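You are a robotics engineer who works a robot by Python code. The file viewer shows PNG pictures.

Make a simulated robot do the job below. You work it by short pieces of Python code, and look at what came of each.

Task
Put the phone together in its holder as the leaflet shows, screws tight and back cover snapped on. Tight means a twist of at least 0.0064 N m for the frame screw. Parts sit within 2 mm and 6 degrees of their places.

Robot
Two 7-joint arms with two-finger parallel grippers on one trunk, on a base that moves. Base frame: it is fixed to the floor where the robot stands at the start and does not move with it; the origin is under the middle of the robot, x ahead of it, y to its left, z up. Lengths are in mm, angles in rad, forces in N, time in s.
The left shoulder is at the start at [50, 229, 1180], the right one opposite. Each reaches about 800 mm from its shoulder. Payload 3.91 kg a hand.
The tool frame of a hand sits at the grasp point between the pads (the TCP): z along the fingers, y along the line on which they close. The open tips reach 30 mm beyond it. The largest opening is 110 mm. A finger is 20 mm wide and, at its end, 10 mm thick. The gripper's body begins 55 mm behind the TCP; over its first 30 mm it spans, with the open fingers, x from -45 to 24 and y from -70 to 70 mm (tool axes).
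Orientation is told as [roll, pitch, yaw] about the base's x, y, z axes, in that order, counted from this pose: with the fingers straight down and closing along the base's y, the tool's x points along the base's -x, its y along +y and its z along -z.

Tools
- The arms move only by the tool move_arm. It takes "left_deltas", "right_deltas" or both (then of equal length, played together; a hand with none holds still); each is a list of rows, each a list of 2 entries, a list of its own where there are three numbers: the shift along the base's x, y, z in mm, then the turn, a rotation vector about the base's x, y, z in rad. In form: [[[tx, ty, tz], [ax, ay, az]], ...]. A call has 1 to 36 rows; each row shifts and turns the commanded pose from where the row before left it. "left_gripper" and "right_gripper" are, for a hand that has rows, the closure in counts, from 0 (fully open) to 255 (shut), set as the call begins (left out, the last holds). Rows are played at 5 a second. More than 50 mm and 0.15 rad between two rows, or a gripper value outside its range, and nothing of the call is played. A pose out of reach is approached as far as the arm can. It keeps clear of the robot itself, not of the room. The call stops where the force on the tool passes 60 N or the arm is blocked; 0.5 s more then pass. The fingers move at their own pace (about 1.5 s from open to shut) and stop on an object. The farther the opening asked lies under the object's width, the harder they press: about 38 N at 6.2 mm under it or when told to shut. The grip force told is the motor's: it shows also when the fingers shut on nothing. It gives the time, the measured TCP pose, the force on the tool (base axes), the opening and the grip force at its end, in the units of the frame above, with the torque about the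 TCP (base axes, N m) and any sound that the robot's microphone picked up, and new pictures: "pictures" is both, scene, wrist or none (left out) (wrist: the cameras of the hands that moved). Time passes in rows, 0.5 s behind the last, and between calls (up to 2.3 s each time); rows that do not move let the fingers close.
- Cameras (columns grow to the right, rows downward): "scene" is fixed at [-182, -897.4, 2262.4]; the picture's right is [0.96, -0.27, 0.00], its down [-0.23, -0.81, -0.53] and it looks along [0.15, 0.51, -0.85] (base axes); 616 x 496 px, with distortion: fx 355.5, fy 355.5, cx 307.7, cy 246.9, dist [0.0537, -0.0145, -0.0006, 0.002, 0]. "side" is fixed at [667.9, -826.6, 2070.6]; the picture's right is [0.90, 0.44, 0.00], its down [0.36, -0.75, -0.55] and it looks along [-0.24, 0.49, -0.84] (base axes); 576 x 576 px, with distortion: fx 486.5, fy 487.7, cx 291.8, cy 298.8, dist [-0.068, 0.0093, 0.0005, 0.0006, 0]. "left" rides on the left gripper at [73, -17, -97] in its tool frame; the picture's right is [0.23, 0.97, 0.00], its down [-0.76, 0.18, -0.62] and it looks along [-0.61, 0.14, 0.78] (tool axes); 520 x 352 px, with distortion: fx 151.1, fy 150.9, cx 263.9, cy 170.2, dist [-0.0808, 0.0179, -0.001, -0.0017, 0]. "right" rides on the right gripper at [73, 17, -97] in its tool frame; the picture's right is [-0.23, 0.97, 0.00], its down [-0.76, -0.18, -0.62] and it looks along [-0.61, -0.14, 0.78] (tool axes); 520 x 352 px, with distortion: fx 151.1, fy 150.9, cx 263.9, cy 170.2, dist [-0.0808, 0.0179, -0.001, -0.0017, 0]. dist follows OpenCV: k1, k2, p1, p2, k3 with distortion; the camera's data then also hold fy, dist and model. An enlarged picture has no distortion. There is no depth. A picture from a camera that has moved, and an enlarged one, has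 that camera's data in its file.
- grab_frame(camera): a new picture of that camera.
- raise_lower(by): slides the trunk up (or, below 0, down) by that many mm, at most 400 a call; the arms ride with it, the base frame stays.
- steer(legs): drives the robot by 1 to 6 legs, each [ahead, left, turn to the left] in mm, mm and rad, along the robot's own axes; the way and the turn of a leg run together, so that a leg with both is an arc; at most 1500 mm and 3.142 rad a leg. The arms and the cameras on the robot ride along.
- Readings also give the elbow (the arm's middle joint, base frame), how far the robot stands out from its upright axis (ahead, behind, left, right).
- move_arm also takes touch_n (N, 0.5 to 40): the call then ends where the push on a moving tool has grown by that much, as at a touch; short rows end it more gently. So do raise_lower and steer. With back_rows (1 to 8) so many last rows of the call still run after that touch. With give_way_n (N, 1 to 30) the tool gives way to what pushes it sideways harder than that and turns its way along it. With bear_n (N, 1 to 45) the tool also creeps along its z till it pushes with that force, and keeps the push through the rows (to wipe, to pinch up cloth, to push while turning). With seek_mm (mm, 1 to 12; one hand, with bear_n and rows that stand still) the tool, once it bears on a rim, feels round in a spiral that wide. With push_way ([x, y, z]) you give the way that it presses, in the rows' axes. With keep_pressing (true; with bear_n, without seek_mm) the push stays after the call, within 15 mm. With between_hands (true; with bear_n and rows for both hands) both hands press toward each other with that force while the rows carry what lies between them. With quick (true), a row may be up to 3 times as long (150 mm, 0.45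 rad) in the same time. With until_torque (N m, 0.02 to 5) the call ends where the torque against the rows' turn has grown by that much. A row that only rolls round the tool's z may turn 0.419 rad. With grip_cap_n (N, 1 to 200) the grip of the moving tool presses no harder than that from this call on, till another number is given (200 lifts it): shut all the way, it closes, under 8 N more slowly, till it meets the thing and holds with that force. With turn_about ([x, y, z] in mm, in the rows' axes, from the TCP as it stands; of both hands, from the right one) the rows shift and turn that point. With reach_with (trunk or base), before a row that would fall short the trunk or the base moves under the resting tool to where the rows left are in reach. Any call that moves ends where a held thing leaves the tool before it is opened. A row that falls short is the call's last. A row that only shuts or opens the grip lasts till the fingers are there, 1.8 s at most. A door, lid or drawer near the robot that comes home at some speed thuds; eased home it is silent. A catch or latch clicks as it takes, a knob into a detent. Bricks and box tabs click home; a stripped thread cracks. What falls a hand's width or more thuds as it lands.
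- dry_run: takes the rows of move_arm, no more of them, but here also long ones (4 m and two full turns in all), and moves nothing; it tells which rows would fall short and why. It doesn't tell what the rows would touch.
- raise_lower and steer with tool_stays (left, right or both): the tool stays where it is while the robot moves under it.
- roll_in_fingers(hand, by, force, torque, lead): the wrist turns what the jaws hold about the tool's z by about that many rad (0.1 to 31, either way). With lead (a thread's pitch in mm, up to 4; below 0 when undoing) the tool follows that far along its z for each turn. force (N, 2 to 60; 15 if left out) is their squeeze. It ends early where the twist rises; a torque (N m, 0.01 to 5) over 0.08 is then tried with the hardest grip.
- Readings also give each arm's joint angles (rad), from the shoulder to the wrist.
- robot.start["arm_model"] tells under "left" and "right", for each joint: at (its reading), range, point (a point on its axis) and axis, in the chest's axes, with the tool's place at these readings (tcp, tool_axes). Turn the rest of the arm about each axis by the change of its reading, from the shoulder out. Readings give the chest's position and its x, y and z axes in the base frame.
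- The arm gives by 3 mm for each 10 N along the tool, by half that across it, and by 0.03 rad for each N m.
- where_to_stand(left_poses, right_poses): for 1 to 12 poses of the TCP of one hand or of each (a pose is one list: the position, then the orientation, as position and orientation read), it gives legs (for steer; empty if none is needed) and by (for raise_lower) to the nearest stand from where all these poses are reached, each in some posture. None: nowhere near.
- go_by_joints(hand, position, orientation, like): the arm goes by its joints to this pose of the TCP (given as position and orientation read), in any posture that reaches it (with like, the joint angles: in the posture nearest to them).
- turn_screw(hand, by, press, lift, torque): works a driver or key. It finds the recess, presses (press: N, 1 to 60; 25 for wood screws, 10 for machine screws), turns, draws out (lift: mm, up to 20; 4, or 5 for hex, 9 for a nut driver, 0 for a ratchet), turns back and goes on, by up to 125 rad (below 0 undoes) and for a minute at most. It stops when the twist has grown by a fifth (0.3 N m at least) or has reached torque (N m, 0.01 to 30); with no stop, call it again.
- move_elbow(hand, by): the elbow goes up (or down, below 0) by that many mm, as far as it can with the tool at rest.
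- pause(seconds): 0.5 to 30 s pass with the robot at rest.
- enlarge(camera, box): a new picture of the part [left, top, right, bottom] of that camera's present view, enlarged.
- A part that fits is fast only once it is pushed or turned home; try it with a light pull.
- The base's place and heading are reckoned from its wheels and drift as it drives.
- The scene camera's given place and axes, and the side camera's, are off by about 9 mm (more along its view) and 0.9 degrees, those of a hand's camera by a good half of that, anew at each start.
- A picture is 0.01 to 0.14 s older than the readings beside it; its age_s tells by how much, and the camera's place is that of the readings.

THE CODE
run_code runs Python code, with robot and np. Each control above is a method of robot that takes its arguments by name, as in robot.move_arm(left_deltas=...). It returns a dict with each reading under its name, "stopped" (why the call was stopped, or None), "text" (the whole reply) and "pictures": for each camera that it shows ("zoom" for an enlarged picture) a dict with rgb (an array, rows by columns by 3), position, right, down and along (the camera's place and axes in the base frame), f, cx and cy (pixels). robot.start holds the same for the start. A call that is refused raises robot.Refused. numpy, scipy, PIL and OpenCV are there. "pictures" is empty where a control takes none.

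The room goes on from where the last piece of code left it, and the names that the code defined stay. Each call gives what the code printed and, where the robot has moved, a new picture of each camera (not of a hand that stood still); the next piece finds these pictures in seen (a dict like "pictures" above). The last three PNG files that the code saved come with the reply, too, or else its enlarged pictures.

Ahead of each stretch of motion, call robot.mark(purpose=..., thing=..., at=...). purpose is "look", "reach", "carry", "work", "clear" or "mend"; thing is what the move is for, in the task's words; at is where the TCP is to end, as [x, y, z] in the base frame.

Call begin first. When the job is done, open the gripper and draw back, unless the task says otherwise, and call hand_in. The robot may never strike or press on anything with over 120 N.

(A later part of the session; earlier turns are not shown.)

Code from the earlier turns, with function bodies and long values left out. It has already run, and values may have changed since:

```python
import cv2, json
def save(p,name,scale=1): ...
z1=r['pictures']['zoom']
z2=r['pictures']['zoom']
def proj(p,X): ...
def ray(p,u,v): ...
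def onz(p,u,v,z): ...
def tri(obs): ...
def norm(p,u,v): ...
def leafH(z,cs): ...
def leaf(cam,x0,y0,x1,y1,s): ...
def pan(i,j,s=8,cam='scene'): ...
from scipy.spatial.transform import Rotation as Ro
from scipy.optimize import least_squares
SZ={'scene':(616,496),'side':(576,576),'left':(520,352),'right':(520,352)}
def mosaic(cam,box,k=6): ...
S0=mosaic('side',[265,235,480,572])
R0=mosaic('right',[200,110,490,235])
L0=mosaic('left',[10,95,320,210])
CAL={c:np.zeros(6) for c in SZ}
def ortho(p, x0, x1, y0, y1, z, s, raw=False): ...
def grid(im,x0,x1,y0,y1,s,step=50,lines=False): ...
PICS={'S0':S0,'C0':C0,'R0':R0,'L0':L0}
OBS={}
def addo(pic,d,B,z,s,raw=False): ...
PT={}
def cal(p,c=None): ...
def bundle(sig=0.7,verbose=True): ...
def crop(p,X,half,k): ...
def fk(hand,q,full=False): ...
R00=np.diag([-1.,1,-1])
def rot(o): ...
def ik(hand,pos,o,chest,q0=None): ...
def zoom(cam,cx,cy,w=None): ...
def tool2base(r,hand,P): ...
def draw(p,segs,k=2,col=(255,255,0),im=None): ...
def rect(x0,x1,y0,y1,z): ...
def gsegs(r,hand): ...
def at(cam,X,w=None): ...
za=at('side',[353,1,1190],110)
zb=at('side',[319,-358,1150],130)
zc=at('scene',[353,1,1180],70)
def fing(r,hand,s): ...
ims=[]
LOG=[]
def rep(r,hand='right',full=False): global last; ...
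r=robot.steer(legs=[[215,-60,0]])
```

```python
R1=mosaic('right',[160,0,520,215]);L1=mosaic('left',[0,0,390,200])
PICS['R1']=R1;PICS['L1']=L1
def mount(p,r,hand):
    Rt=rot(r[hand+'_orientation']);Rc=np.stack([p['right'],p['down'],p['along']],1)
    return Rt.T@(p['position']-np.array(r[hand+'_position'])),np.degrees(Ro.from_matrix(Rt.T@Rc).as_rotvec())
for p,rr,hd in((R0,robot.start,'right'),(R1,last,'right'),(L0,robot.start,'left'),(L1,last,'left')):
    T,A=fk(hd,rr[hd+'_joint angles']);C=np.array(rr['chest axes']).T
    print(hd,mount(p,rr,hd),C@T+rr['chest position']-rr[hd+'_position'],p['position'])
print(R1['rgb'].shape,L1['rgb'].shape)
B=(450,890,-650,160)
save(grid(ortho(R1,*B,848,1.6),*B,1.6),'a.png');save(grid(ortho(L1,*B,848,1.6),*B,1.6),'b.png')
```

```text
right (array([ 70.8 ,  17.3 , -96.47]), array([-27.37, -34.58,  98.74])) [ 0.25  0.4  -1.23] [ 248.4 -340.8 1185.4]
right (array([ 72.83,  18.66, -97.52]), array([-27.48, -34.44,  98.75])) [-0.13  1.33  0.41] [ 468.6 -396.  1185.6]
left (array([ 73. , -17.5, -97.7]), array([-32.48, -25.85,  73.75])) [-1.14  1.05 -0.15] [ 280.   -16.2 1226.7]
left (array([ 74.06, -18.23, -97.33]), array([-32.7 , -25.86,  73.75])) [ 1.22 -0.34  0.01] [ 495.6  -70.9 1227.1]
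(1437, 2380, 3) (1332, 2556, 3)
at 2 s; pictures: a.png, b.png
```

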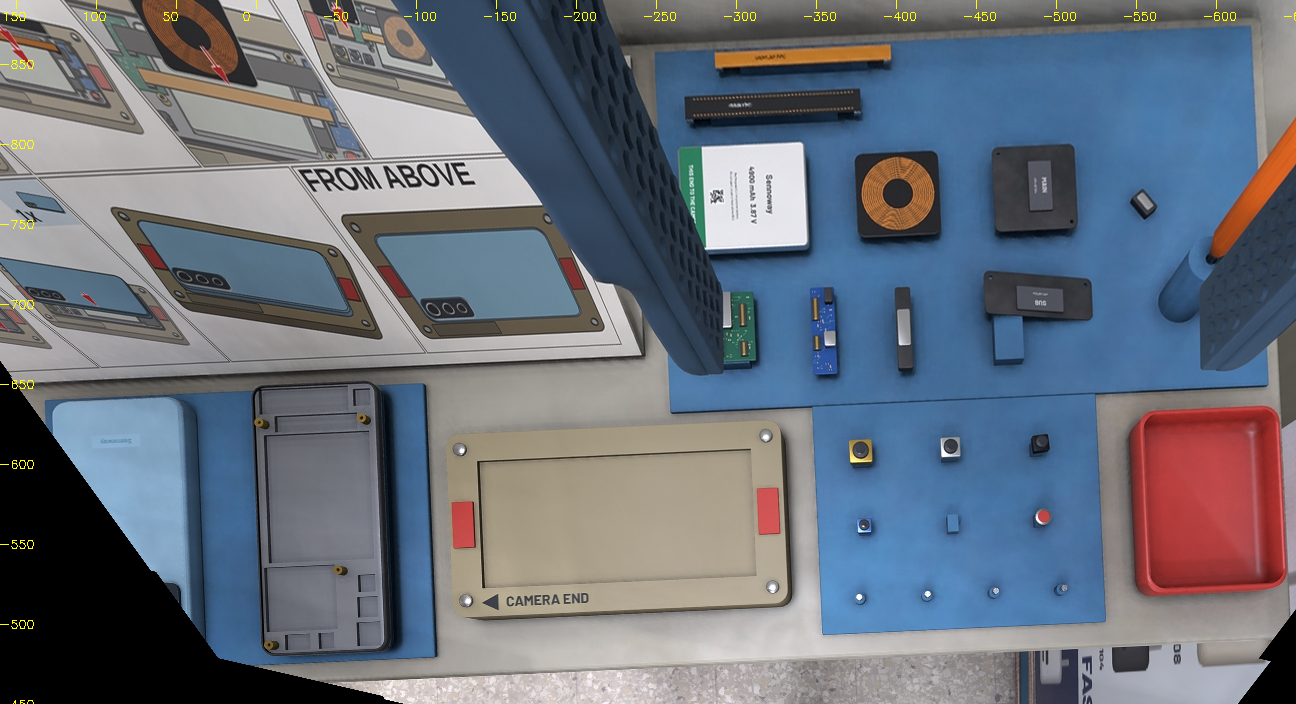

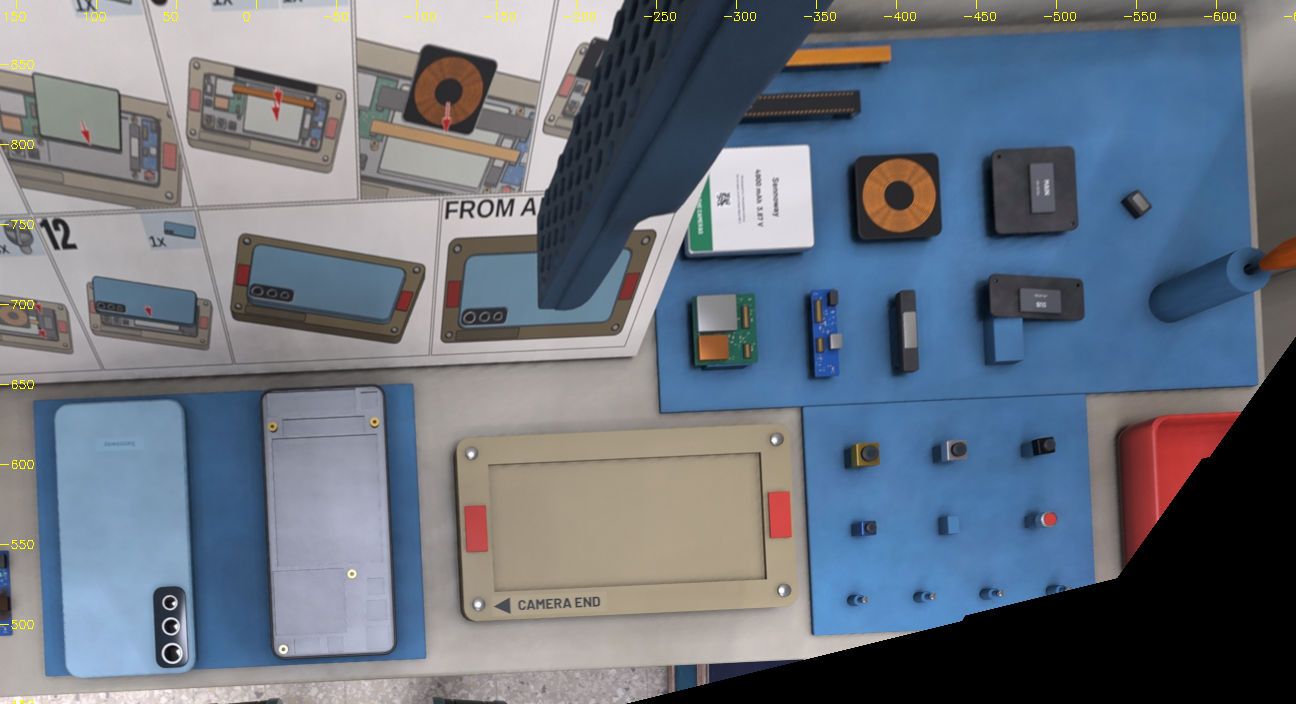

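```python
from scipy.sparse import lil_matrix
def orth(R):
    U,_,Vt=np.linalg.svd(R);return U@Vt
def cR(p): return orth(np.stack([p['right'],p['down'],p['along']],1))
M0={'right':Ro.from_rotvec(np.radians([-27.42,-34.51,98.75])).as_matrix(),'left':Ro.from_rotvec(np.radians([-32.59,-25.85,73.75])).as_matrix()}
m0={'right':np.array([73.,17,-97]),'left':np.array([73.,-17,-97])}
def attach(p,r,old=False):
    hd=p['cam'];R1_=rot(r[hd+'_orientation']);R2_=cR(p)@M0[hd].T;R=orth(R1_+R2_)
    p['TR']=R;p['Tp']=(np.array(r[hd+'_position'])+p['position']-R@m0[hd])/2;p['dp']=np.zeros(6);p['old']=old;p['w']=r[hd+'_gripper_width'];return p
attach(R0,robot.start,1);attach(L0,robot.start,1);attach(R1,last);attach(L1,last)
CAL['left']=np.zeros(6);CAL['right']=np.zeros(6)
def tpose(p,dp=None):
    dp=p['dp'] if dp is None else dp
    return p['Tp']+dp[:3],Ro.from_rotvec(dp[3:]).as_matrix()@p['TR']
def cal(p,c=None,dp=None):
    c=CAL[p['cam']] if c is None else c
    q={k:p[k] for k in('f','cx','cy','fy','dist','cam') if k in p}
    if p['cam'] in M0:
        T,R=tpose(p,dp);pos=T+R@(m0[p['cam']]+c[:3]);R2=R@M0[p['cam']]@Ro.from_rotvec(c[3:]).as_matrix()
    else:
        R=cR(p);pos=p['position']+R@c[:3];R2=R@Ro.from_rotvec(c[3:]).as_matrix()
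    q.update(position=pos,right=R2[:,0],down=R2[:,1],along=R2[:,2]);return q
# finger anchors: (hand, tool point, normalised image point)
ANCH=[]
for z,hd,s,pts in((zfrm,'right',-1,[(555,220),(646,383)]),(zfrp,'right',1,[(465,940-706),(466,1150-706)]),(zflm,'left',-1,[(605,233),(604,440)]),(zflp,'left',1,[(517,935-706),(420,1103-706)])):
    for x,(u,v) in zip((9.7,-9.7),pts): ANCH.append((hd,np.array([x,55*s,29.7]),np.array(norm(z,u/2-.25,v/2-.25)),3.0))
def anchres(hd,P,n,c):
    X=(M0[hd]@Ro.from_rotvec(c[3:]).as_matrix()).T@(P-m0[hd]-c[:3]);return (X[:2]/X[2]-n)*906
def bundle(sig=0.5,verbose=True,nfev=40):
    cnt={}
    for k,pp in OBS: cnt[k]=cnt.get(k,0)+1
    names=sorted(k for k in cnt if cnt[k]>1);ni={k:i for i,k in enumerate(names)};cams=list(SZ)
    by={}
    for (k,pp),uv in OBS.items():
        if k in ni: by.setdefault(pp,([],[]));by[pp][0].append(ni[k]);by[pp][1].append(uv)
    by={pp:(np.array(a),np.array(b)) for pp,(a,b) in by.items()}
    hp=[n for n in by if PICS[n]['cam'] in M0];o=24+6*len(hp)
    CC={pp:cal(PICS[pp]) for pp in by}
    X=np.array([PT[k] if k in PT else tri([(CC[pp],*OBS[(k,pp)]) for pp in by if (k,pp) in OBS])[0] for k in names])
    c=np.concatenate([CAL[a] for a in cams]+[PICS[n]['dp'] for n in hp])
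    def pr(pp,c,X):
        p=PICS[pp];i=6*cams.index(p['cam'])
        return proj(cal(p,c[i:i+6],c[24+6*hp.index(pp):][:6] if pp in hp else None),X)
    def prior(c):
        r=[c[6*i:6*i+6]/(np.array([6,6,9,.01,.01,.01])*(0.55 if a in M0 else 1)) for i,a in enumerate(cams)]
        r+=[c[24+6*i:30+6*i]/(np.array([4,4,.6,.001,.001,.005]) if PICS[n]['old'] else np.array([.6,.6,.6,.0012,.0012,.0012])) for i,n in enumerate(hp)]
        r+=[anchres(hd,P,n,c[6*cams.index(hd):][:6])/s for hd,P,n,s in ANCH]
        return np.concatenate(r)
    eps=np.tile([.01,.01,.01,1e-5,1e-5,1e-5],o//6)
    for it in range(14):
        A=np.zeros((o,o));g=np.zeros(o);Hxx=np.zeros((len(X),3,3))+1e-6*np.eye(3);gx=np.zeros((len(X),3));W=np.zeros((len(X),o,3))
        r0=prior(c);J=np.stack([(prior(c+np.eye(o)[j]*eps[j])-r0)/eps[j] for j in range(o)],1);A+=J.T@J;g+=J.T@r0
        D={}
        for pp,(idx,uv) in by.items():
            u0=pr(pp,c,X[idx]);e=u0-uv;D[pp]=e
            i=6*cams.index(PICS[pp]['cam']);js=list(range(i,i+6))+(list(range(24+6*hp.index(pp),30+6*hp.index(pp))) if pp in hp else [])
            Jc=np.stack([(pr(pp,c+np.eye(o)[j]*eps[j],X[idx])-u0)/eps[j] for j in js],2)
            Jx=np.stack([(pr(pp,c,X[idx]+np.eye(3)[j]*.01)-u0)/.01 for j in range(3)],2)
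            w=1/sig**2/(1+(e**2).sum(1)/((2*sig if it>3 else 8)**2))
            A[np.ix_(js,js)]+=np.einsum('n,nai,naj->ij',w,Jc,Jc);g[js]+=np.einsum('n,nai,na->i',w,Jc,e)
            Hxx[idx]+=np.einsum('n,nai,naj->nij',w,Jx,Jx);gx[idx]+=np.einsum('n,nai,na->ni',w,Jx,e)
            W[np.ix_(idx,js,range(3))]+=np.einsum('n,nai,naj->nij',w,Jc,Jx)
        Hi=np.linalg.inv(Hxx);WH=W@Hi
        S=A-np.einsum('nij,nkj->ik',WH,W);dc=-np.linalg.solve(S,g-np.einsum('nij,nj->i',WH,gx))
        X=X-np.einsum('nij,nj->ni',Hi,gx+np.einsum('nij,i->nj',W,dc));c=c+dc
    for i,a in enumerate(cams): CAL[a]=c[6*i:6*i+6].copy()
    for i,n in enumerate(hp): PICS[n]['dp']=c[24+6*i:30+6*i].copy()
    for k,x in zip(names,X): PT[k]=x
    sd=np.sqrt(np.diag(np.linalg.inv(S)))
    if verbose:
        for i,a in enumerate(cams): print(a,CAL[a][:3],np.degrees(CAL[a][3:]),'sd',sd[6*i:6*i+3])
        for pp in D: print(' ',pp,len(D[pp]),'med %.2f'%np.median(np.linalg.norm(D[pp],axis=1)),*( (PICS[pp]['dp'][:3],np.degrees(PICS[pp]['dp'][3:])) if pp in hp else ()))
        print('anch',np.array([anchres(hd,P,n,CAL[hd]) for hd,P,n,s in ANCH]).ravel().round(1))
    return {(names[i],pp):np.linalg.norm(e) for pp,(idx,_) in by.items() for i,e in zip(idx,D[pp])}
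# hand picked points in the new views (ortho pictures above were made with the former calibration)
def addold(pic,d,c,B=(450,890,-650,160),z=848,s=1.6):
    p=PICS[pic];R=cR(p);R2=R@Ro.from_rotvec(np.radians(c[3:])).as_matrix();q=dict(p,position=p['position']+R@c[:3],right=R2[:,0],down=R2[:,1],along=R2[:,2])
    for k,(u,v) in d.items(): OBS[(k,pic)]=proj(q,[B[1]-v/s,B[3]-u/s,z])[0]
addold('R1',dict(sNL=(822,634),sNR=(1105,621),sFL=(813,406),sFR=(1095,394),bNL=(670,411),bNR=(1268,385),lNR=(435,656),lFR=(424,384),hFL=(459,449),hNL=(466,600),hFR=(766,435),hNR=(772,587),b1=(271,645),b2=(340,570),b3=(261,423),b4=(363,418),mot=(1043,517)),np.array([-0.28,-3.87,-4.6,0.75,0.06,0.67]))
addold('L1',dict(sNL=(813,634),sFL=(804,406),sFR=(1086,394),bNL=(661,411),bNR=(1258,384),lNR=(426,657),lFR=(413,384),lNL=(45,675),lFL=(34,401),hFL=(471,453),hNL=(478,604),hFR=(777,439),hNR=(784,590),b1=(283,649),b2=(351,574),b3=(272,427),b4=(374,422),mot=(1049,519),le1=(171,653),le3=(169,602)),np.array([-1.37,1.77,0.19,0.13,0.1,-0.14]))
E=bundle(0.7)
for k in PT: print(k,PT[k],end='; ')
```

```text
scene [-1.    2.86  6.33] [-0.2   0.87 -1.14] sd [4.32 4.26 3.85]
side [ 3.71 -0.96  3.74] [-0.58 -0.21  0.16] sd [3.35 3.   2.94]
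left [ 2.07 -3.33  3.12] [-0.08  0.01 -0.32] sd [0.46 0.43 0.52]
right [9.04 0.57 2.39] [0.51 0.17 0.49] sd [0.46 0.44 0.55]
  S0 22 med 0.49
  C0 18 med 0.62
  R0 17 med 0.63 [-0.08  0.49 -0.03] [ 0.01  0.   -0.07]
  L0 18 med 0.47 [-1.79  1.86  0.39] [-0.    0.01  0.06]
  R1 17 med 0.47 [-0.1  -0.15  0.2 ] [ 0.01  0.01 -0.01]
  L1 20 med 0.45 [ 0.13  0.07 -0.5 ] [ 0.   -0.02  0.01]
anch [-0.6 -1.   1.   0.7  0.2  1.7 -0.1 -2.7 -0.2 -2.2 -0.5  2.4  0.9 -1.7 -1.1  1.2]
b1 [482.98 -21.08 852.34]; b2 [528.85 -62.56 852.19]; b3 [618.39 -14.19 852.47]; b4 [621.6  -76.31 852.52]; bNL [ 633.39 -258.04  839.5 ]; bNR [ 651.89 -638.62  838.67]; drv [ 701.27 -578.47  965.03]; hFL [ 602.57 -135.42  853.13]; hFR [ 611.6  -322.21  853.19]; hNL [ 510.57 -139.84  852.69]; hNR [ 519.31 -326.35  853.27]; lFL [638.96 139.13 838.43]; lFR [ 650.6  -101.19  838.27]; lNL [465.58 131.69 837.68]; lNR [ 477.19 -109.3   837.88]; le1 [480.28  47.95 849.28]; le3 [511.55  49.48 849.35]; mot [ 563.65 -492.3   850.09]; sFL [ 636.81 -348.75  839.09]; sFR [ 645.38 -528.71  838.86]; sNL [ 492.25 -355.03  837.97]; sNR [ 500.87 -535.22  838.61];
at 2 s; pictures: none, as the robot has not moved
```

```python
NRM={};UP=np.array([0,0,1.])
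def basis(n):
    a=np.array([0,-1.,0]);a=a-n*(a@n);a/=np.linalg.norm(a);return a,np.cross(a,n)
def patch(p,q,X,n,hw,s,hh=None):
    a,b=basis(n);hh=hh or hw
    i=np.arange(-int(hw*s),int(hw*s)+1)/s;j=np.arange(-int(hh*s),int(hh*s)+1)/s
    P=X+i[None,:,None]*a+j[:,None,None]*b
    if (X-q['position'])@q['along']<=10: return None
    uv=proj(q,P.reshape(-1,3)).reshape(len(j),len(i),2).astype(np.float32)
    return cv2.remap(p['rgb'],uv[...,0],uv[...,1],cv2.INTER_CUBIC)
def feat(im,sg=1.0):
    g=np.log(im.astype(np.float32)+25);g=cv2.GaussianBlur(g,(0,0),sg)
    return g-cv2.GaussianBlur(g,(0,0),4*sg+1)
def onplane(q,uv,X,n):
    r=ray(q,*uv);return q['position']+r*((X-q['position'])@n)/(r@n)
def resol(q,X,n):
    a,b=basis(n);u=proj(q,[X,X+a,X+b]);return np.linalg.svd(u[1:]-u[0])[1].min()
def match(pa,qa,Xa,pb,qb,Xb,n,hw=4,sr=2.5,thr=.75):
    ra,rb=resol(qa,Xa,n),resol(qb,Xb,n);rm=min(ra,rb)
    if rm<0.7: return None
    s=4;hw=max(hw,6/rm)
    A=patch(pa,qa,Xa,n,hw+2,s);Bm=patch(pb,qb,Xb,n,hw+2+sr,s)
    if A is None or Bm is None or (A.sum(2)==0).mean()>.02 or (Bm.sum(2)==0).mean()>.02: return None
    sg=max(1,.7*s/rm)
    A=feat(A,sg)[8:-8,8:-8];Bm=feat(Bm,sg)[8:-8,8:-8]
    m=cv2.matchTemplate(Bm,A,cv2.TM_CCOEFF_NORMED);_,mx,_,(u,v)=cv2.minMaxLoc(m)
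    if mx<thr or not(0<u<m.shape[1]-1 and 0<v<m.shape[0]-1): return None
    gx=np.array([m[v,u+1]-m[v,u-1],m[v+1,u]-m[v-1,u]])/2
    hxy=(m[v+1,u+1]+m[v-1,u-1]-m[v+1,u-1]-m[v-1,u+1])/4
    Hh=np.array([[m[v,u+1]+m[v,u-1]-2*mx,hxy],[hxy,m[v+1,u]+m[v-1,u]-2*mx]]);ev=np.linalg.eigvalsh(-Hh)
    if ev[0]<0.12*ev[1]: return None
    d=np.array([u,v])-np.linalg.solve(Hh,gx)-(np.array(m.shape[::-1])-1)/2
    a,b=basis(n);return proj(qb,Xb+(a*d[0]+b*d[1])/s)[0],mx
REF={}
def seed(pic,tag,X,n,hw,hh,num,md=6):
    p=PICS[pic];q=cal(p);X=np.array(X,float);im=patch(p,q,X,n,hw,3,hh);a,b=basis(n)
    cs=cv2.goodFeaturesToTrack(cv2.GaussianBlur(cv2.cvtColor(im,cv2.COLOR_RGB2GRAY),(0,0),1),num,.04,md*3,blockSize=9)
    k0=sum(1 for k in REF if k.startswith(tag+'_'))
    for i,(u,v) in enumerate(cs[:,0]):
        P=X+a*(u-(im.shape[1]-1)/2)/3+b*(v-(im.shape[0]-1)/2)/3;k='%s_%d'%(tag,k0+i)
        PT[k]=P;NRM[k]=n;OBS[(k,pic)]=proj(q,P)[0];REF[k]=pic
GONE=set()
def track(pic,sr=2.5,tags=None,store=True,p=None):
    p=PICS[pic] if p is None else p;q=cal(p);out={};QC={}
    Hh,Ww=p['rgb'].shape[:2]
    for k,rp in REF.items():
        if rp==pic or k.split('_')[0] in GONE or (tags and k.split('_')[0] not in tags): continue
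        if (PT[k]-q['position'])@q['along']<20: continue
        u,v=proj(q,PT[k])[0]
        if not(8<u<Ww-8 and 8<v<Hh-8): continue
        if rp not in QC: QC[rp]=cal(PICS[rp])
        m=match(PICS[rp],QC[rp],onplane(QC[rp],OBS[(k,rp)],PT[k],NRM[k]),p,q,PT[k],NRM[k],sr=sr)
        if m: out[k]=m[0]
    if store:
        for k in REF:
            if REF[k]!=pic and k.split('_')[0] not in GONE and not(tags and k.split('_')[0] not in tags): OBS.pop((k,pic),None)
        for k in out: OBS[(k,pic)]=out[k]
    return out
LC=np.array([tri([(cal(z1),*a),(cal(z2),*b)])[0] for a,b in [((283,36),(486,17)),((495,319),(376,470)),((272,494),(89,543)),((105,219),(221,155))]])
nl=np.cross(LC[2]-LC[0],LC[1]-LC[3]);nl/=np.linalg.norm(nl);nl*=np.sign(nl[2]);print(LC,nl)
seed('C0','leaf',LC.mean(0),nl,205,145,130,14)
seed('S0','hold',[508,-185,853],UP,38,8,10,5)
seed('S0','hold',[557,-138,853.5],UP,11,20,4);seed('S0','hold',[565,-324,853.5],UP,11,20,4)
seed('S0','bat',[762,-305,852],UP,36,28,16);seed('S0','main',[770,-490,848],UP,24,24,6);seed('S0','mb',[682,-296,848],UP,18,20,8,5)
seed('S0','sb',[680,-358,848],UP,7,25,6,5);seed('S0','fpc',[822,-310,848],UP,14,6,2);seed('S0','dfpc',[852,-325,848],UP,14,5,2);seed('S0','coil',[765,-405,847],UP,26,26,10)
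seed('S0','cov',[497,49,849.3],UP,10,26,5);seed('S0','fr',[550,-46,851],UP,42,86,20,8)
for n_ in PICS: print(n_,len(track(n_,4)),end=' ')
E=bundle()
```

```text
[[ 798.65  184.94 1102.53]
 [ 820.92 -232.88 1099.78]
 [ 669.1  -241.8   843.3 ]
 [ 648.07  179.63  842.51]] [-0.86 -0.05  0.51]
S0 116 C0 48 R0 53 L0 34 R1 123 L1 112 scene [ 0.46 10.2   8.98] [ 0.01  0.85 -1.22] sd [2.89 2.98 3.35]
side [ 4.7  -1.97  4.28] [-0.61 -0.25  0.22] sd [2.1  2.11 2.57]
left [ 1.87 -3.03  3.15] [ 0.   -0.07 -0.33] sd [0.42 0.4  0.5 ]
right [9.11 0.66 2.15] [0.53 0.14 0.5 ] sd [0.42 0.41 0.53]
  S0 216 med 0.09
  C0 182 med 0.14
  R0 70 med 0.21 [-0.15  0.61  0.1 ] [-0.   -0.01 -0.08]
  L0 52 med 0.24 [-0.97  2.27  0.29] [-0.01  0.02  0.01]
  R1 140 med 0.14 [-0.17 -0.2   0.27] [ 0.02  0.02 -0.01]
  L1 132 med 0.13 [ 0.18  0.15 -0.57] [ 0.01 -0.04  0.01]
anch [ 0.1 -1.1  1.6  0.6 -0.3  1.7 -0.5 -2.9 -0.7 -2.4 -0.9  2.4  1.3 -1.6 -0.7  1.5]
at 2 s; pictures: none, as the robot has not moved
```

```python
def L2W(F,P):
    P=np.atleast_2d(np.array(P,float));th=np.radians(F[2]);c,s=np.cos(th),np.sin(th)
    return np.stack([F[0]+P[:,0]*s+P[:,1]*c,F[1]-P[:,0]*c+P[:,1]*s,P[:,2]],1)
def W2L(F,P):
    P=np.atleast_2d(np.array(P,float));th=np.radians(F[2]);c,s=np.cos(th),np.sin(th);x=P[:,0]-F[0];y=P[:,1]-F[1]
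    return np.stack([x*s-y*c,x*c+y*s,P[:,2]],1)
def view(p,F,box,z,s,segs=(),step=10,gain=1,lab=None):
    u0,u1,v0,v1=box;q=cal(p);W=int((u1-u0)*s);H=int((v1-v0)*s)
    U,V=np.meshgrid(u0+np.arange(W)/s,v1-np.arange(H)/s)
    uv=proj(q,L2W(F,np.stack([U.ravel(),V.ravel(),np.full(U.size,z)],1))).reshape(H,W,2).astype(np.float32)
    im=cv2.remap(p['rgb'],uv[...,0],uv[...,1],cv2.INTER_CUBIC)
    if gain!=1: im=(255*(im/255.)**(1/gain)).astype(np.uint8)
    for sg in segs:
        col=(255,255,0)
        if isinstance(sg,tuple): sg,col=sg
        P=np.array(sg,float);C=q['position'];P=C+(P-C)*((z-C[2])/(P[:,2]-C[2]))[:,None];Lc=W2L(F,P)
        pts=np.stack([(Lc[:,0]-u0)*s,(v1-Lc[:,1])*s],1)
        o=im.copy();cv2.polylines(o,[np.round(pts*16).astype(np.int32)],False,col,1,cv2.LINE_AA,4);im=cv2.addWeighted(im,.3,o,.7,0)
    for u in np.arange(np.ceil(u0/step)*step,u1,step):
        x=int(round((u-u0)*s));cv2.line(im,(x,0),(x,6),(0,255,0),1);cv2.putText(im,'%g'%u,(x-8,17),0,.35,(0,255,0),1)
    for v in np.arange(np.ceil(v0/step)*step,v1,step):
        y=int(round((v1-v)*s));cv2.line(im,(0,y),(6,y),(0,255,0),1);cv2.putText(im,'%g'%v,(8,y+4),0,.35,(0,255,0),1)
    if lab: cv2.putText(im,lab,(W-9*len(lab)-4,H-6),0,.45,(255,0,255),1)
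    return im
for k in ['b1','b2','b3','b4','hFL','hFR','hNL','hNR','le1','le3','sNL','sFR','bNR','lFL','lNR']: print(k,PT[k],end='; ')
for t in ['hold','fr','bat','main','mb','sb','fpc','dfpc','coil','cov']:
    print('\n',t,np.array([PT[k][2] for k in REF if k.startswith(t+'_') and sum((k,pp) in OBS for pp in PICS)>2]).round(1),end='')
HC=np.mean([PT[k] for k in('hFL','hFR','hNL','hNR')],0);d=PT['hFL']+PT['hNL']-PT['hFR']-PT['hNR']
FH=[HC[0],HC[1],np.degrees(np.arctan2(-d[0],d[1]))];print('\n',FH)
FF=[561,-47,92.7]
save(np.vstack([view(p,FF,(-90,90,-45,45),851.3,7,lab=n) for n,p in(('R1',R1),('L1',L1))]),'a.png')
save(np.vstack([view(p,FF,(-90,90,-45,45),851.3,7,lab=n) for n,p in(('S0',S0),('R0',R0))]),'b.png')
save(np.vstack([view(p,FH,(-105,105,-58,58),853,6,lab=n) for n,p in(('R1',R1),('L1',L1))]),'c.png')
```

```text
b1 [482.87 -21.31 852.81]; b2 [528.69 -62.76 852.59]; b3 [618.13 -14.56 852.89]; b4 [621.35 -76.58 852.86]; hFL [ 602.33 -135.6   853.42]; hFR [ 611.29 -322.36  853.52]; hNL [ 510.41 -139.96  853.04]; hNR [ 519.04 -326.44  853.57]; le1 [480.29  47.64 849.67]; le3 [511.48  49.09 849.69]; sNL [ 491.94 -355.06  838.31]; sFR [ 644.76 -528.64  839.52]; bNR [ 651.24 -638.56  839.41]; lFL [638.71 138.35 838.83]; lNR [ 477.01 -109.45  837.43]; 
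 hold [852.9 852.9 852.9 852.9 852.8 852.9 852.9 852.9 852.9 852.9 852.9 853.5 853.4 853.5 853.5 853.3]
 fr [850.8 850.5 850.5 850.7 851.2 850.3 851.1 851.4 850.3 852.  850.8]
 bat [851.3 851.2 851.2 851.2 851.2 851.2 851.2 851.2 851.2 851.2 851.3 851.2 851.2]
 main [849.3 849.2 849.5 849.1]
 mb [850.2 850.  848.5 848.1 848.5 850.4]
 sb [850.2 848.1 848.2]
 fpc []
 dfpc []
 coil [847.9 847.9 847.8 848.1 847.9]
 cov [849.9 849.8 849.9 849.8 849.9]
 [np.float64(560.7666096851644), np.float64(-231.09069660823326), np.float64(2.697464580424433)]
at 2 s; pictures: a.png, b.png, c.png
```

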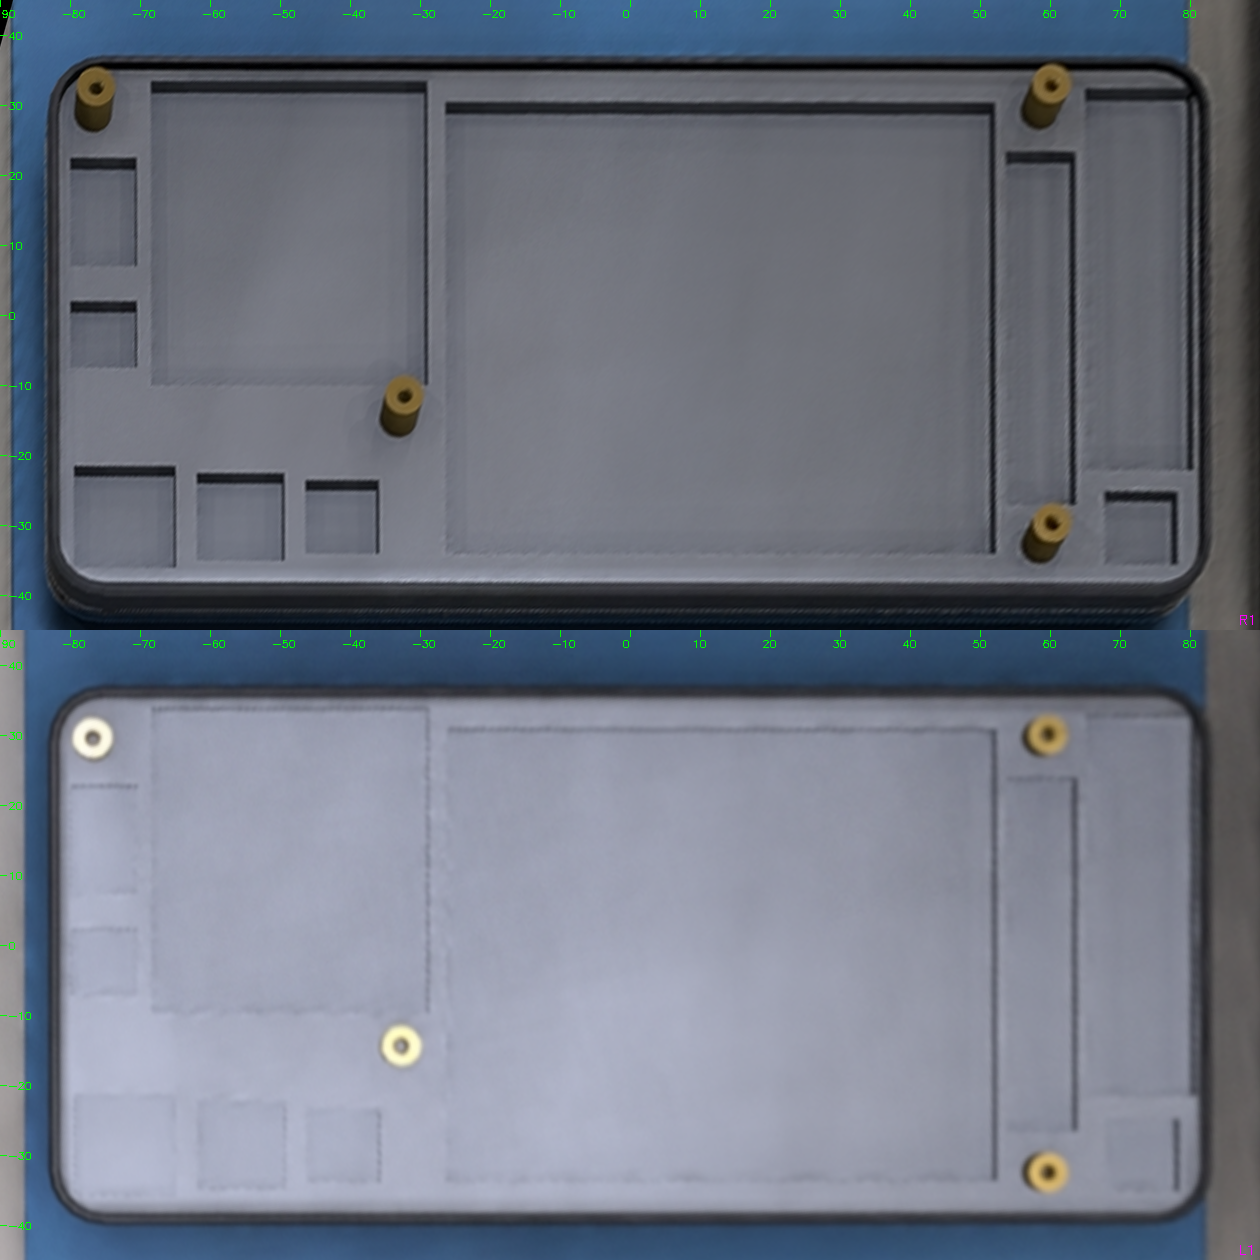

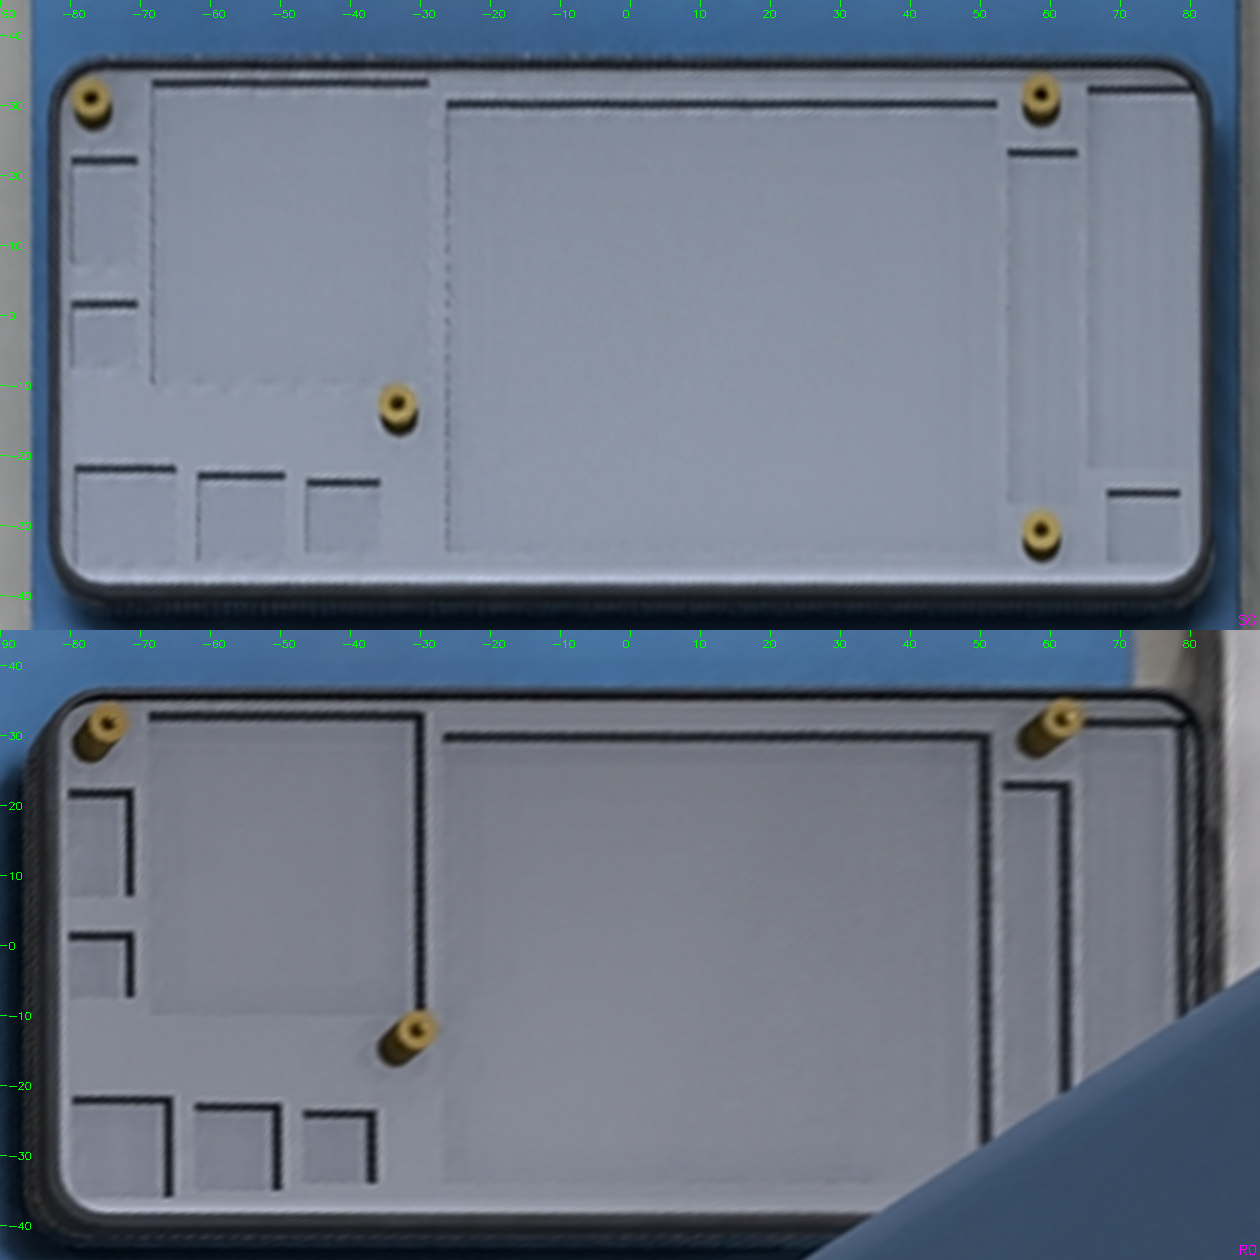

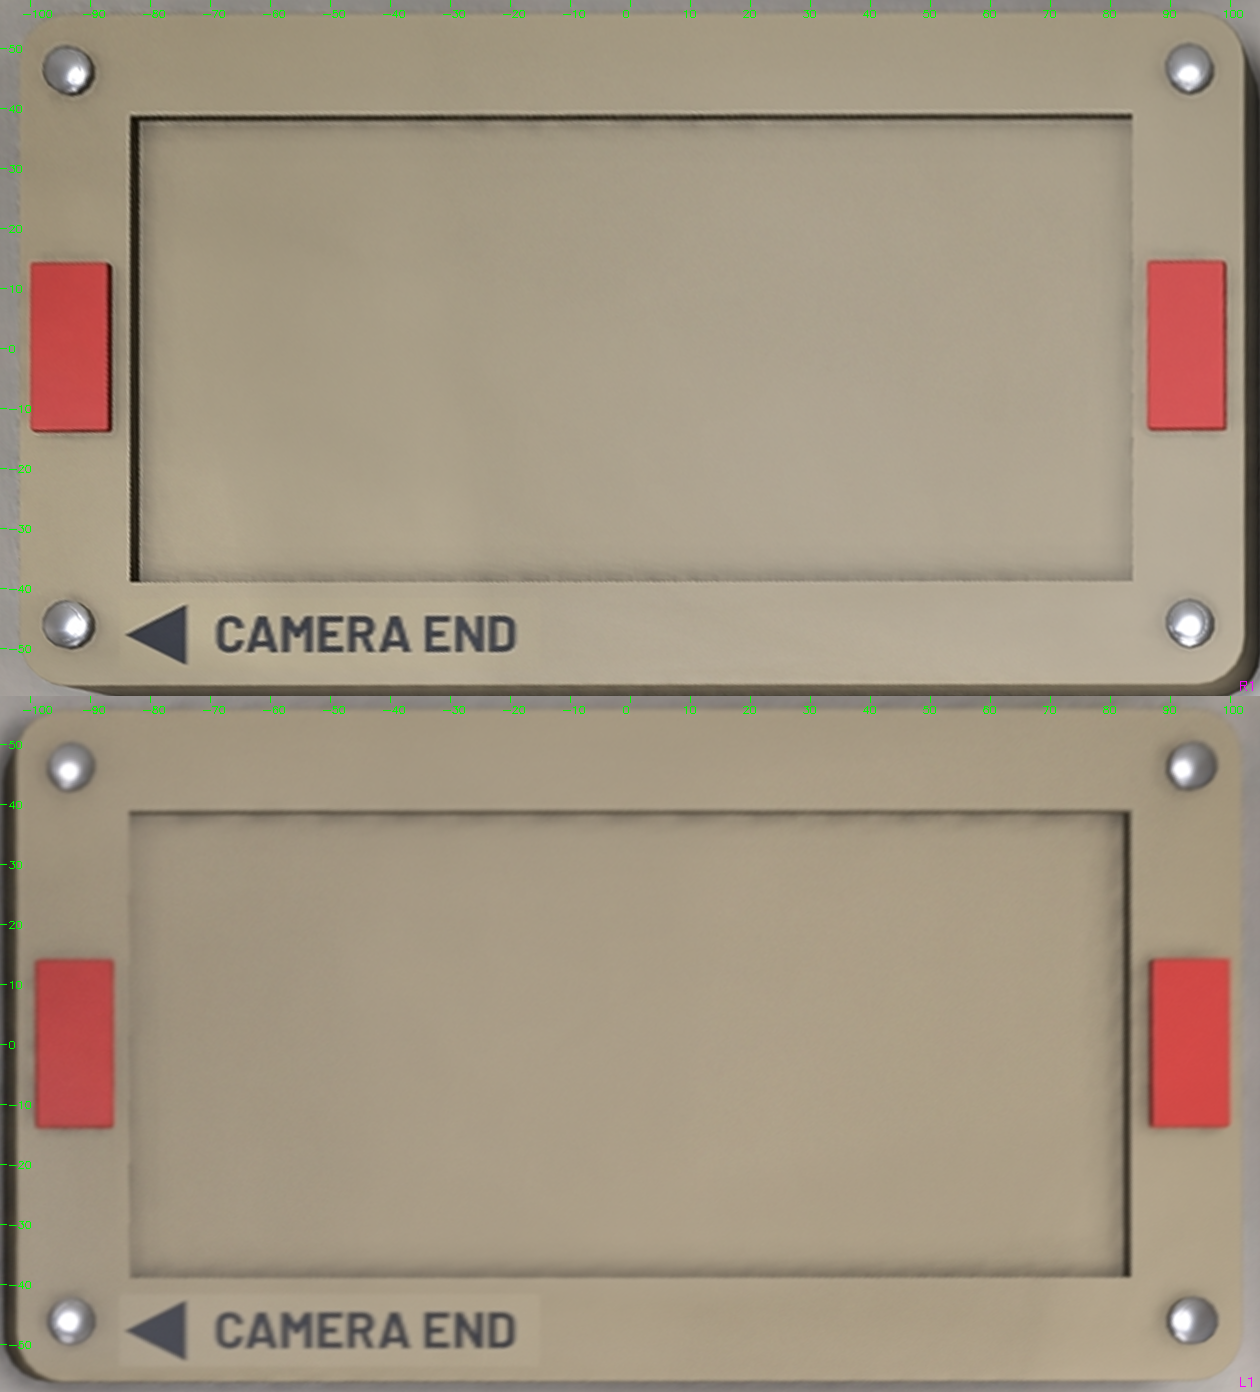

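```python
from scipy.spatial.transform import Slerp
def Rz(deg): return Ro.from_euler('z',deg,degrees=True).as_matrix()@R00
EST={'right':tpose(R1),'left':tpose(L1)}
def path(start,wps,vmax=44,wmax=.13,n=None,rad=30,end=None):
    # wps: list of (pos, R or None); rounded corners, eased start and end
    P=[np.array(start[0],float)]+[np.array(w[0],float) for w in wps];Rs=[start[1]]
    for w in wps: Rs.append(Rs[-1] if w[1] is None else w[1])
    Q=Ro.from_matrix(np.array(Rs));k=len(P)
    L=[max(np.linalg.norm(P[i+1]-P[i])/vmax,(Q[i+1]*Q[i].inv()).magnitude()/wmax,1e-6) for i in range(k-1)]
    S=np.concatenate([[0],np.cumsum(L)]);sl=Slerp(S,Q);P=np.array(P)
    lin=lambda s:np.array([np.interp(s,S,P[:,j]) for j in range(3)])
    def pos(s):
        for i in range(1,k-1):
            a=min(rad/max(np.linalg.norm(P[i]-P[i-1]),1e-6),.5)*L[i-1];b=min(rad/max(np.linalg.norm(P[i+1]-P[i]),1e-6),.5)*L[i]
            if S[i]-a<s<S[i]+b:
                t=(s-S[i]+a)/(a+b);return (1-t)**2*lin(S[i]-a)+2*t*(1-t)*P[i]+t*t*lin(S[i]+b)
        return lin(s)
    def prof(m): return np.minimum(1,np.minimum((np.arange(m)+1)/2.2,(np.arange(m)[::-1]+.6)/3.))
    if n is None:
        n=2
        while prof(n).sum()<S[-1]: n+=1
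    ss=np.minimum(np.cumsum(prof(n))/prof(n).sum()*S[-1],S[-1])
    rows=[];pp=P[0];qq=Q[0]
    for s in ss:
        p=pos(s);q=sl(s);rows.append([(p-pp).tolist(),(q*qq.inv()).as_rotvec().tolist()]);pp,qq=p,q
    return rows
def cnt(w): return int(round(np.clip(255*(1-w/110),0,255)))
def run(rows,hand='right',w=None,full=False,**kw):
    kw[hand+'_deltas']=rows
    if w is not None: kw[hand+'_gripper']=cnt(w)
    r=robot.move_arm(**kw);rep(r,hand,full)
    for hd in('left','right'):
        if kw.get(hd+'_deltas'):
            T,R=EST[hd]
            for d,a in kw[hd+'_deltas']: T=T+np.array(d);R=Ro.from_rotvec(a).as_matrix()@R
            if r['stopped'] or np.linalg.norm(T-r[hd+'_position'])>3.5: T,R=np.array(r[hd+'_position']),rot(r[hd+'_orientation']);print('   (estimate reset to the reading)')
            EST[hd]=(T,R)
    return r
def go(wps,w=None,hand='right',vmax=44,wmax=.13,rad=30,n=None,**kw): return run(path(EST[hand],wps,vmax,wmax,n,rad),hand,w,**kw)
FF=list(L2W(FF,[0.1,-1.3,0])[0][:2])+[92.7];print(FF)
rr=path(EST['right'],[([FF[0],FF[1]-25,960],Rz(2.7)),([FF[0],FF[1],905],None)])
rl=path(EST['left'],[([520,150,1080],Rz(-14)),([500,265,960],Rz(-28))],n=len(rr))
print(len(rr),max(np.linalg.norm(x[0]) for x in rl))
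print(robot.dry_run(left_deltas=rl,right_deltas=rr)['text'])
```

```text
[np.float64(561.1611273734187), np.float64(-48.2938461923796), 92.7]
12 38.29089778659619
every row is in reach
at 2 s; pictures: scene, side
```

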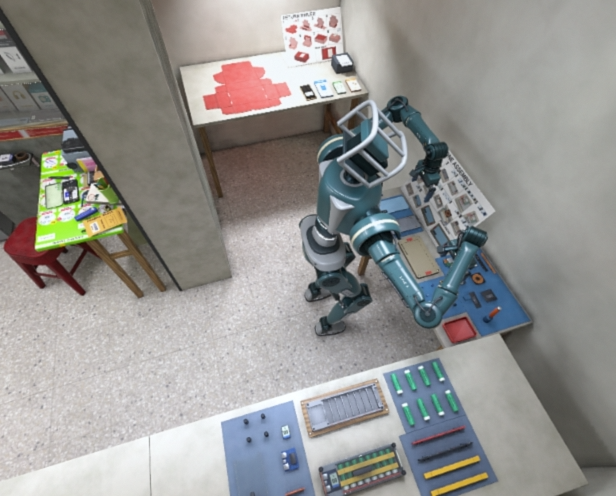

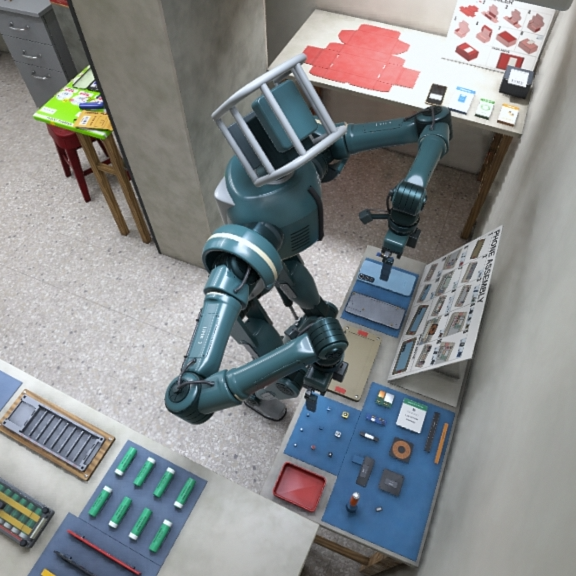

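```python
robot.mark(purpose='reach',thing='phone frame',at=[FF[0],FF[1],905])
r=run(rr,w=94,left_deltas=rl,full=True)
print(EST)
NP=[1]
def shot(hand='right',box=None,keep=True,tags=None,sr=3,quiet=False):
    box=box or ([60,0,480,215] if hand=='right' else [0,0,330,260])
    p=attach(mosaic(hand,box),last);NP[0]+=1;n=hand[0].upper()+str(NP[0]);p['name']=n;p['cmd']=EST[hand];p['q']=last[hand+'_joint angles'];p['chest']=last['chest position']
    for it in range(2):
        o=track(n,sr if it==0 else 1.2,tags,False,p)
        o={k:v for k,v in o.items() if sum((k,pp) in OBS for pp in PICS)>1}
        if len(o)<4: break
        X=np.array([PT[k] for k in o]);uv=np.array(list(o.values()))
        f=lambda d:np.concatenate([(proj(cal(p,None,d),X)-uv).ravel()/.4,d/np.array([.6,.6,.6,.0012,.0012,.0012])])
        s=least_squares(f,p['dp'],loss='cauchy',f_scale=2,x_scale=[1,1,1,.005,.005,.005]);p['dp']=s.x
    if keep:
        PICS[n]=p
        for k in o: OBS[(k,n)]=o[k]
    T,R=tpose(p)
    if not quiet: print(n,len(o),'med %.2f'%(np.median(np.linalg.norm(proj(cal(p),X)-uv,axis=1)) if len(o)>=4 else -1),'TCP',T,'dp',p['dp'][:3],np.degrees(p['dp'][3:]),'vs cmd',T-EST[hand][0],np.degrees(Ro.from_matrix(R@EST[hand][1].T).as_rotvec()))
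    return p
R2=shot();L2=shot('left')
E=bundle()
```

```text
time_s: 4.9
left_position: [500.9, 262.6, 960.4]
left_orientation: [-0.002, -0.003, -0.483]
left_force: [-0.8, 0.0, -0.6]
left_moment: [-0.01, 0.0, -0.01]
left_gripper_width: 110.0
left_grip_force: 0.1
left_joint angles: [1.52, 1.532, -1.644, 2.41, -1.662, 1.487, -2.752]
left_elbow: [292.1, 482.8, 1174.5]
right_position: [560.7, -47.7, 905.3]
right_orientation: [-0.005, 0.003, 0.05]
right_force: [-0.1, 0.1, 0.1]
right_moment: [-0.01, -0.02, -0.01]
right_gripper_width: 93.9
right_grip_force: 0.1
right_joint angles: [1.248, 0.271, -1.527, 1.906, -1.876, 1.634, -1.562]
right_elbow: [559.8, -347.4, 1085.9]
left joints allow a turn about the tool's z of: [0.175, -5.76]
right joints allow a turn about the tool's z of: [4.712, -1.396]
trunk travel left (down, up): [-400.0, 103.0]
robot x, y, heading: [217.5, -61.5, 0.012]
stands out: [404.0, 295.0, 600.0, 342.0]
chest position: [216.5, -58.3, 1179.7]
chest axes: [[1.0, 0.0091, 0.0], [-0.0091, 1.0, 0.0001], [0.0, -0.0001, 1.0]]
{'right': (array([561.16, -48.29, 905.  ]), array([[-1.  , -0.05,  0.  ],
       [-0.05,  1.  , -0.  ],
       [ 0.  ,  0.  , -1.  ]])), 'left': (array([500., 265., 960.]), array([[-0.88,  0.47, -0.  ],
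       [ 0.47,  0.88,  0.  ],
       [-0.  , -0.  , -1.  ]]))}
R2 19 med 0.19 TCP [559.41 -47.04 904.57] dp [-1.05  0.68 -1.01] [ 0.09 -0.03 -0.  ] vs cmd [-1.75  1.26 -0.43] [-0.19  0.05  0.15]
L3 1 med -1.00 TCP [501.28 262.77 960.5 ] dp [0. 0. 0.] [0. 0. 0.] vs cmd [ 1.28 -2.23  0.5 ] [-0.19  0.05  0.33]
scene [-1.65 10.28 11.36] [ 0.03  0.96 -1.2 ] sd [2.43 2.56 2.39]
side [ 2.72 -2.96  5.53] [-0.66 -0.14  0.24] sd [1.76 1.83 1.86]
left [ 2.07 -2.95  3.19] [-0.08 -0.15 -0.28] sd [0.4  0.35 0.48]
right [9.3  0.8  2.39] [0.43 0.12 0.58] sd [0.39 0.34 0.49]
  S0 216 med 0.09
  C0 182 med 0.14
  R0 70 med 0.17 [0.27 0.89 0.06] [-0.02  0.   -0.08]
  L0 52 med 0.24 [-0.19  2.28  0.13] [-0.    0.02  0.02]
  R1 140 med 0.14 [-0.11 -0.14  0.6 ] [ 0.    0.03 -0.01]
  L1 132 med 0.13 [ 0.63 -0.06 -0.41] [ 0.01 -0.04  0.02]
  R2 19 med 0.06 [-0.19  0.3  -0.44] [ 0.06 -0.02 -0.01]
  L3 1 med 0.05 [-0.3  -0.16  0.16] [-0.02  0.01 -0.02]
anch [-0.4 -0.3  1.3  1.2 -0.7  1.6 -0.8 -3.1 -0.2 -2.1 -0.2  2.5  1.8 -2.2 -0.1  0.9]
at 5 s; pictures: scene, right, left, side, 195_zoom.png, 196_zoom.png, 197_zoom.png
```

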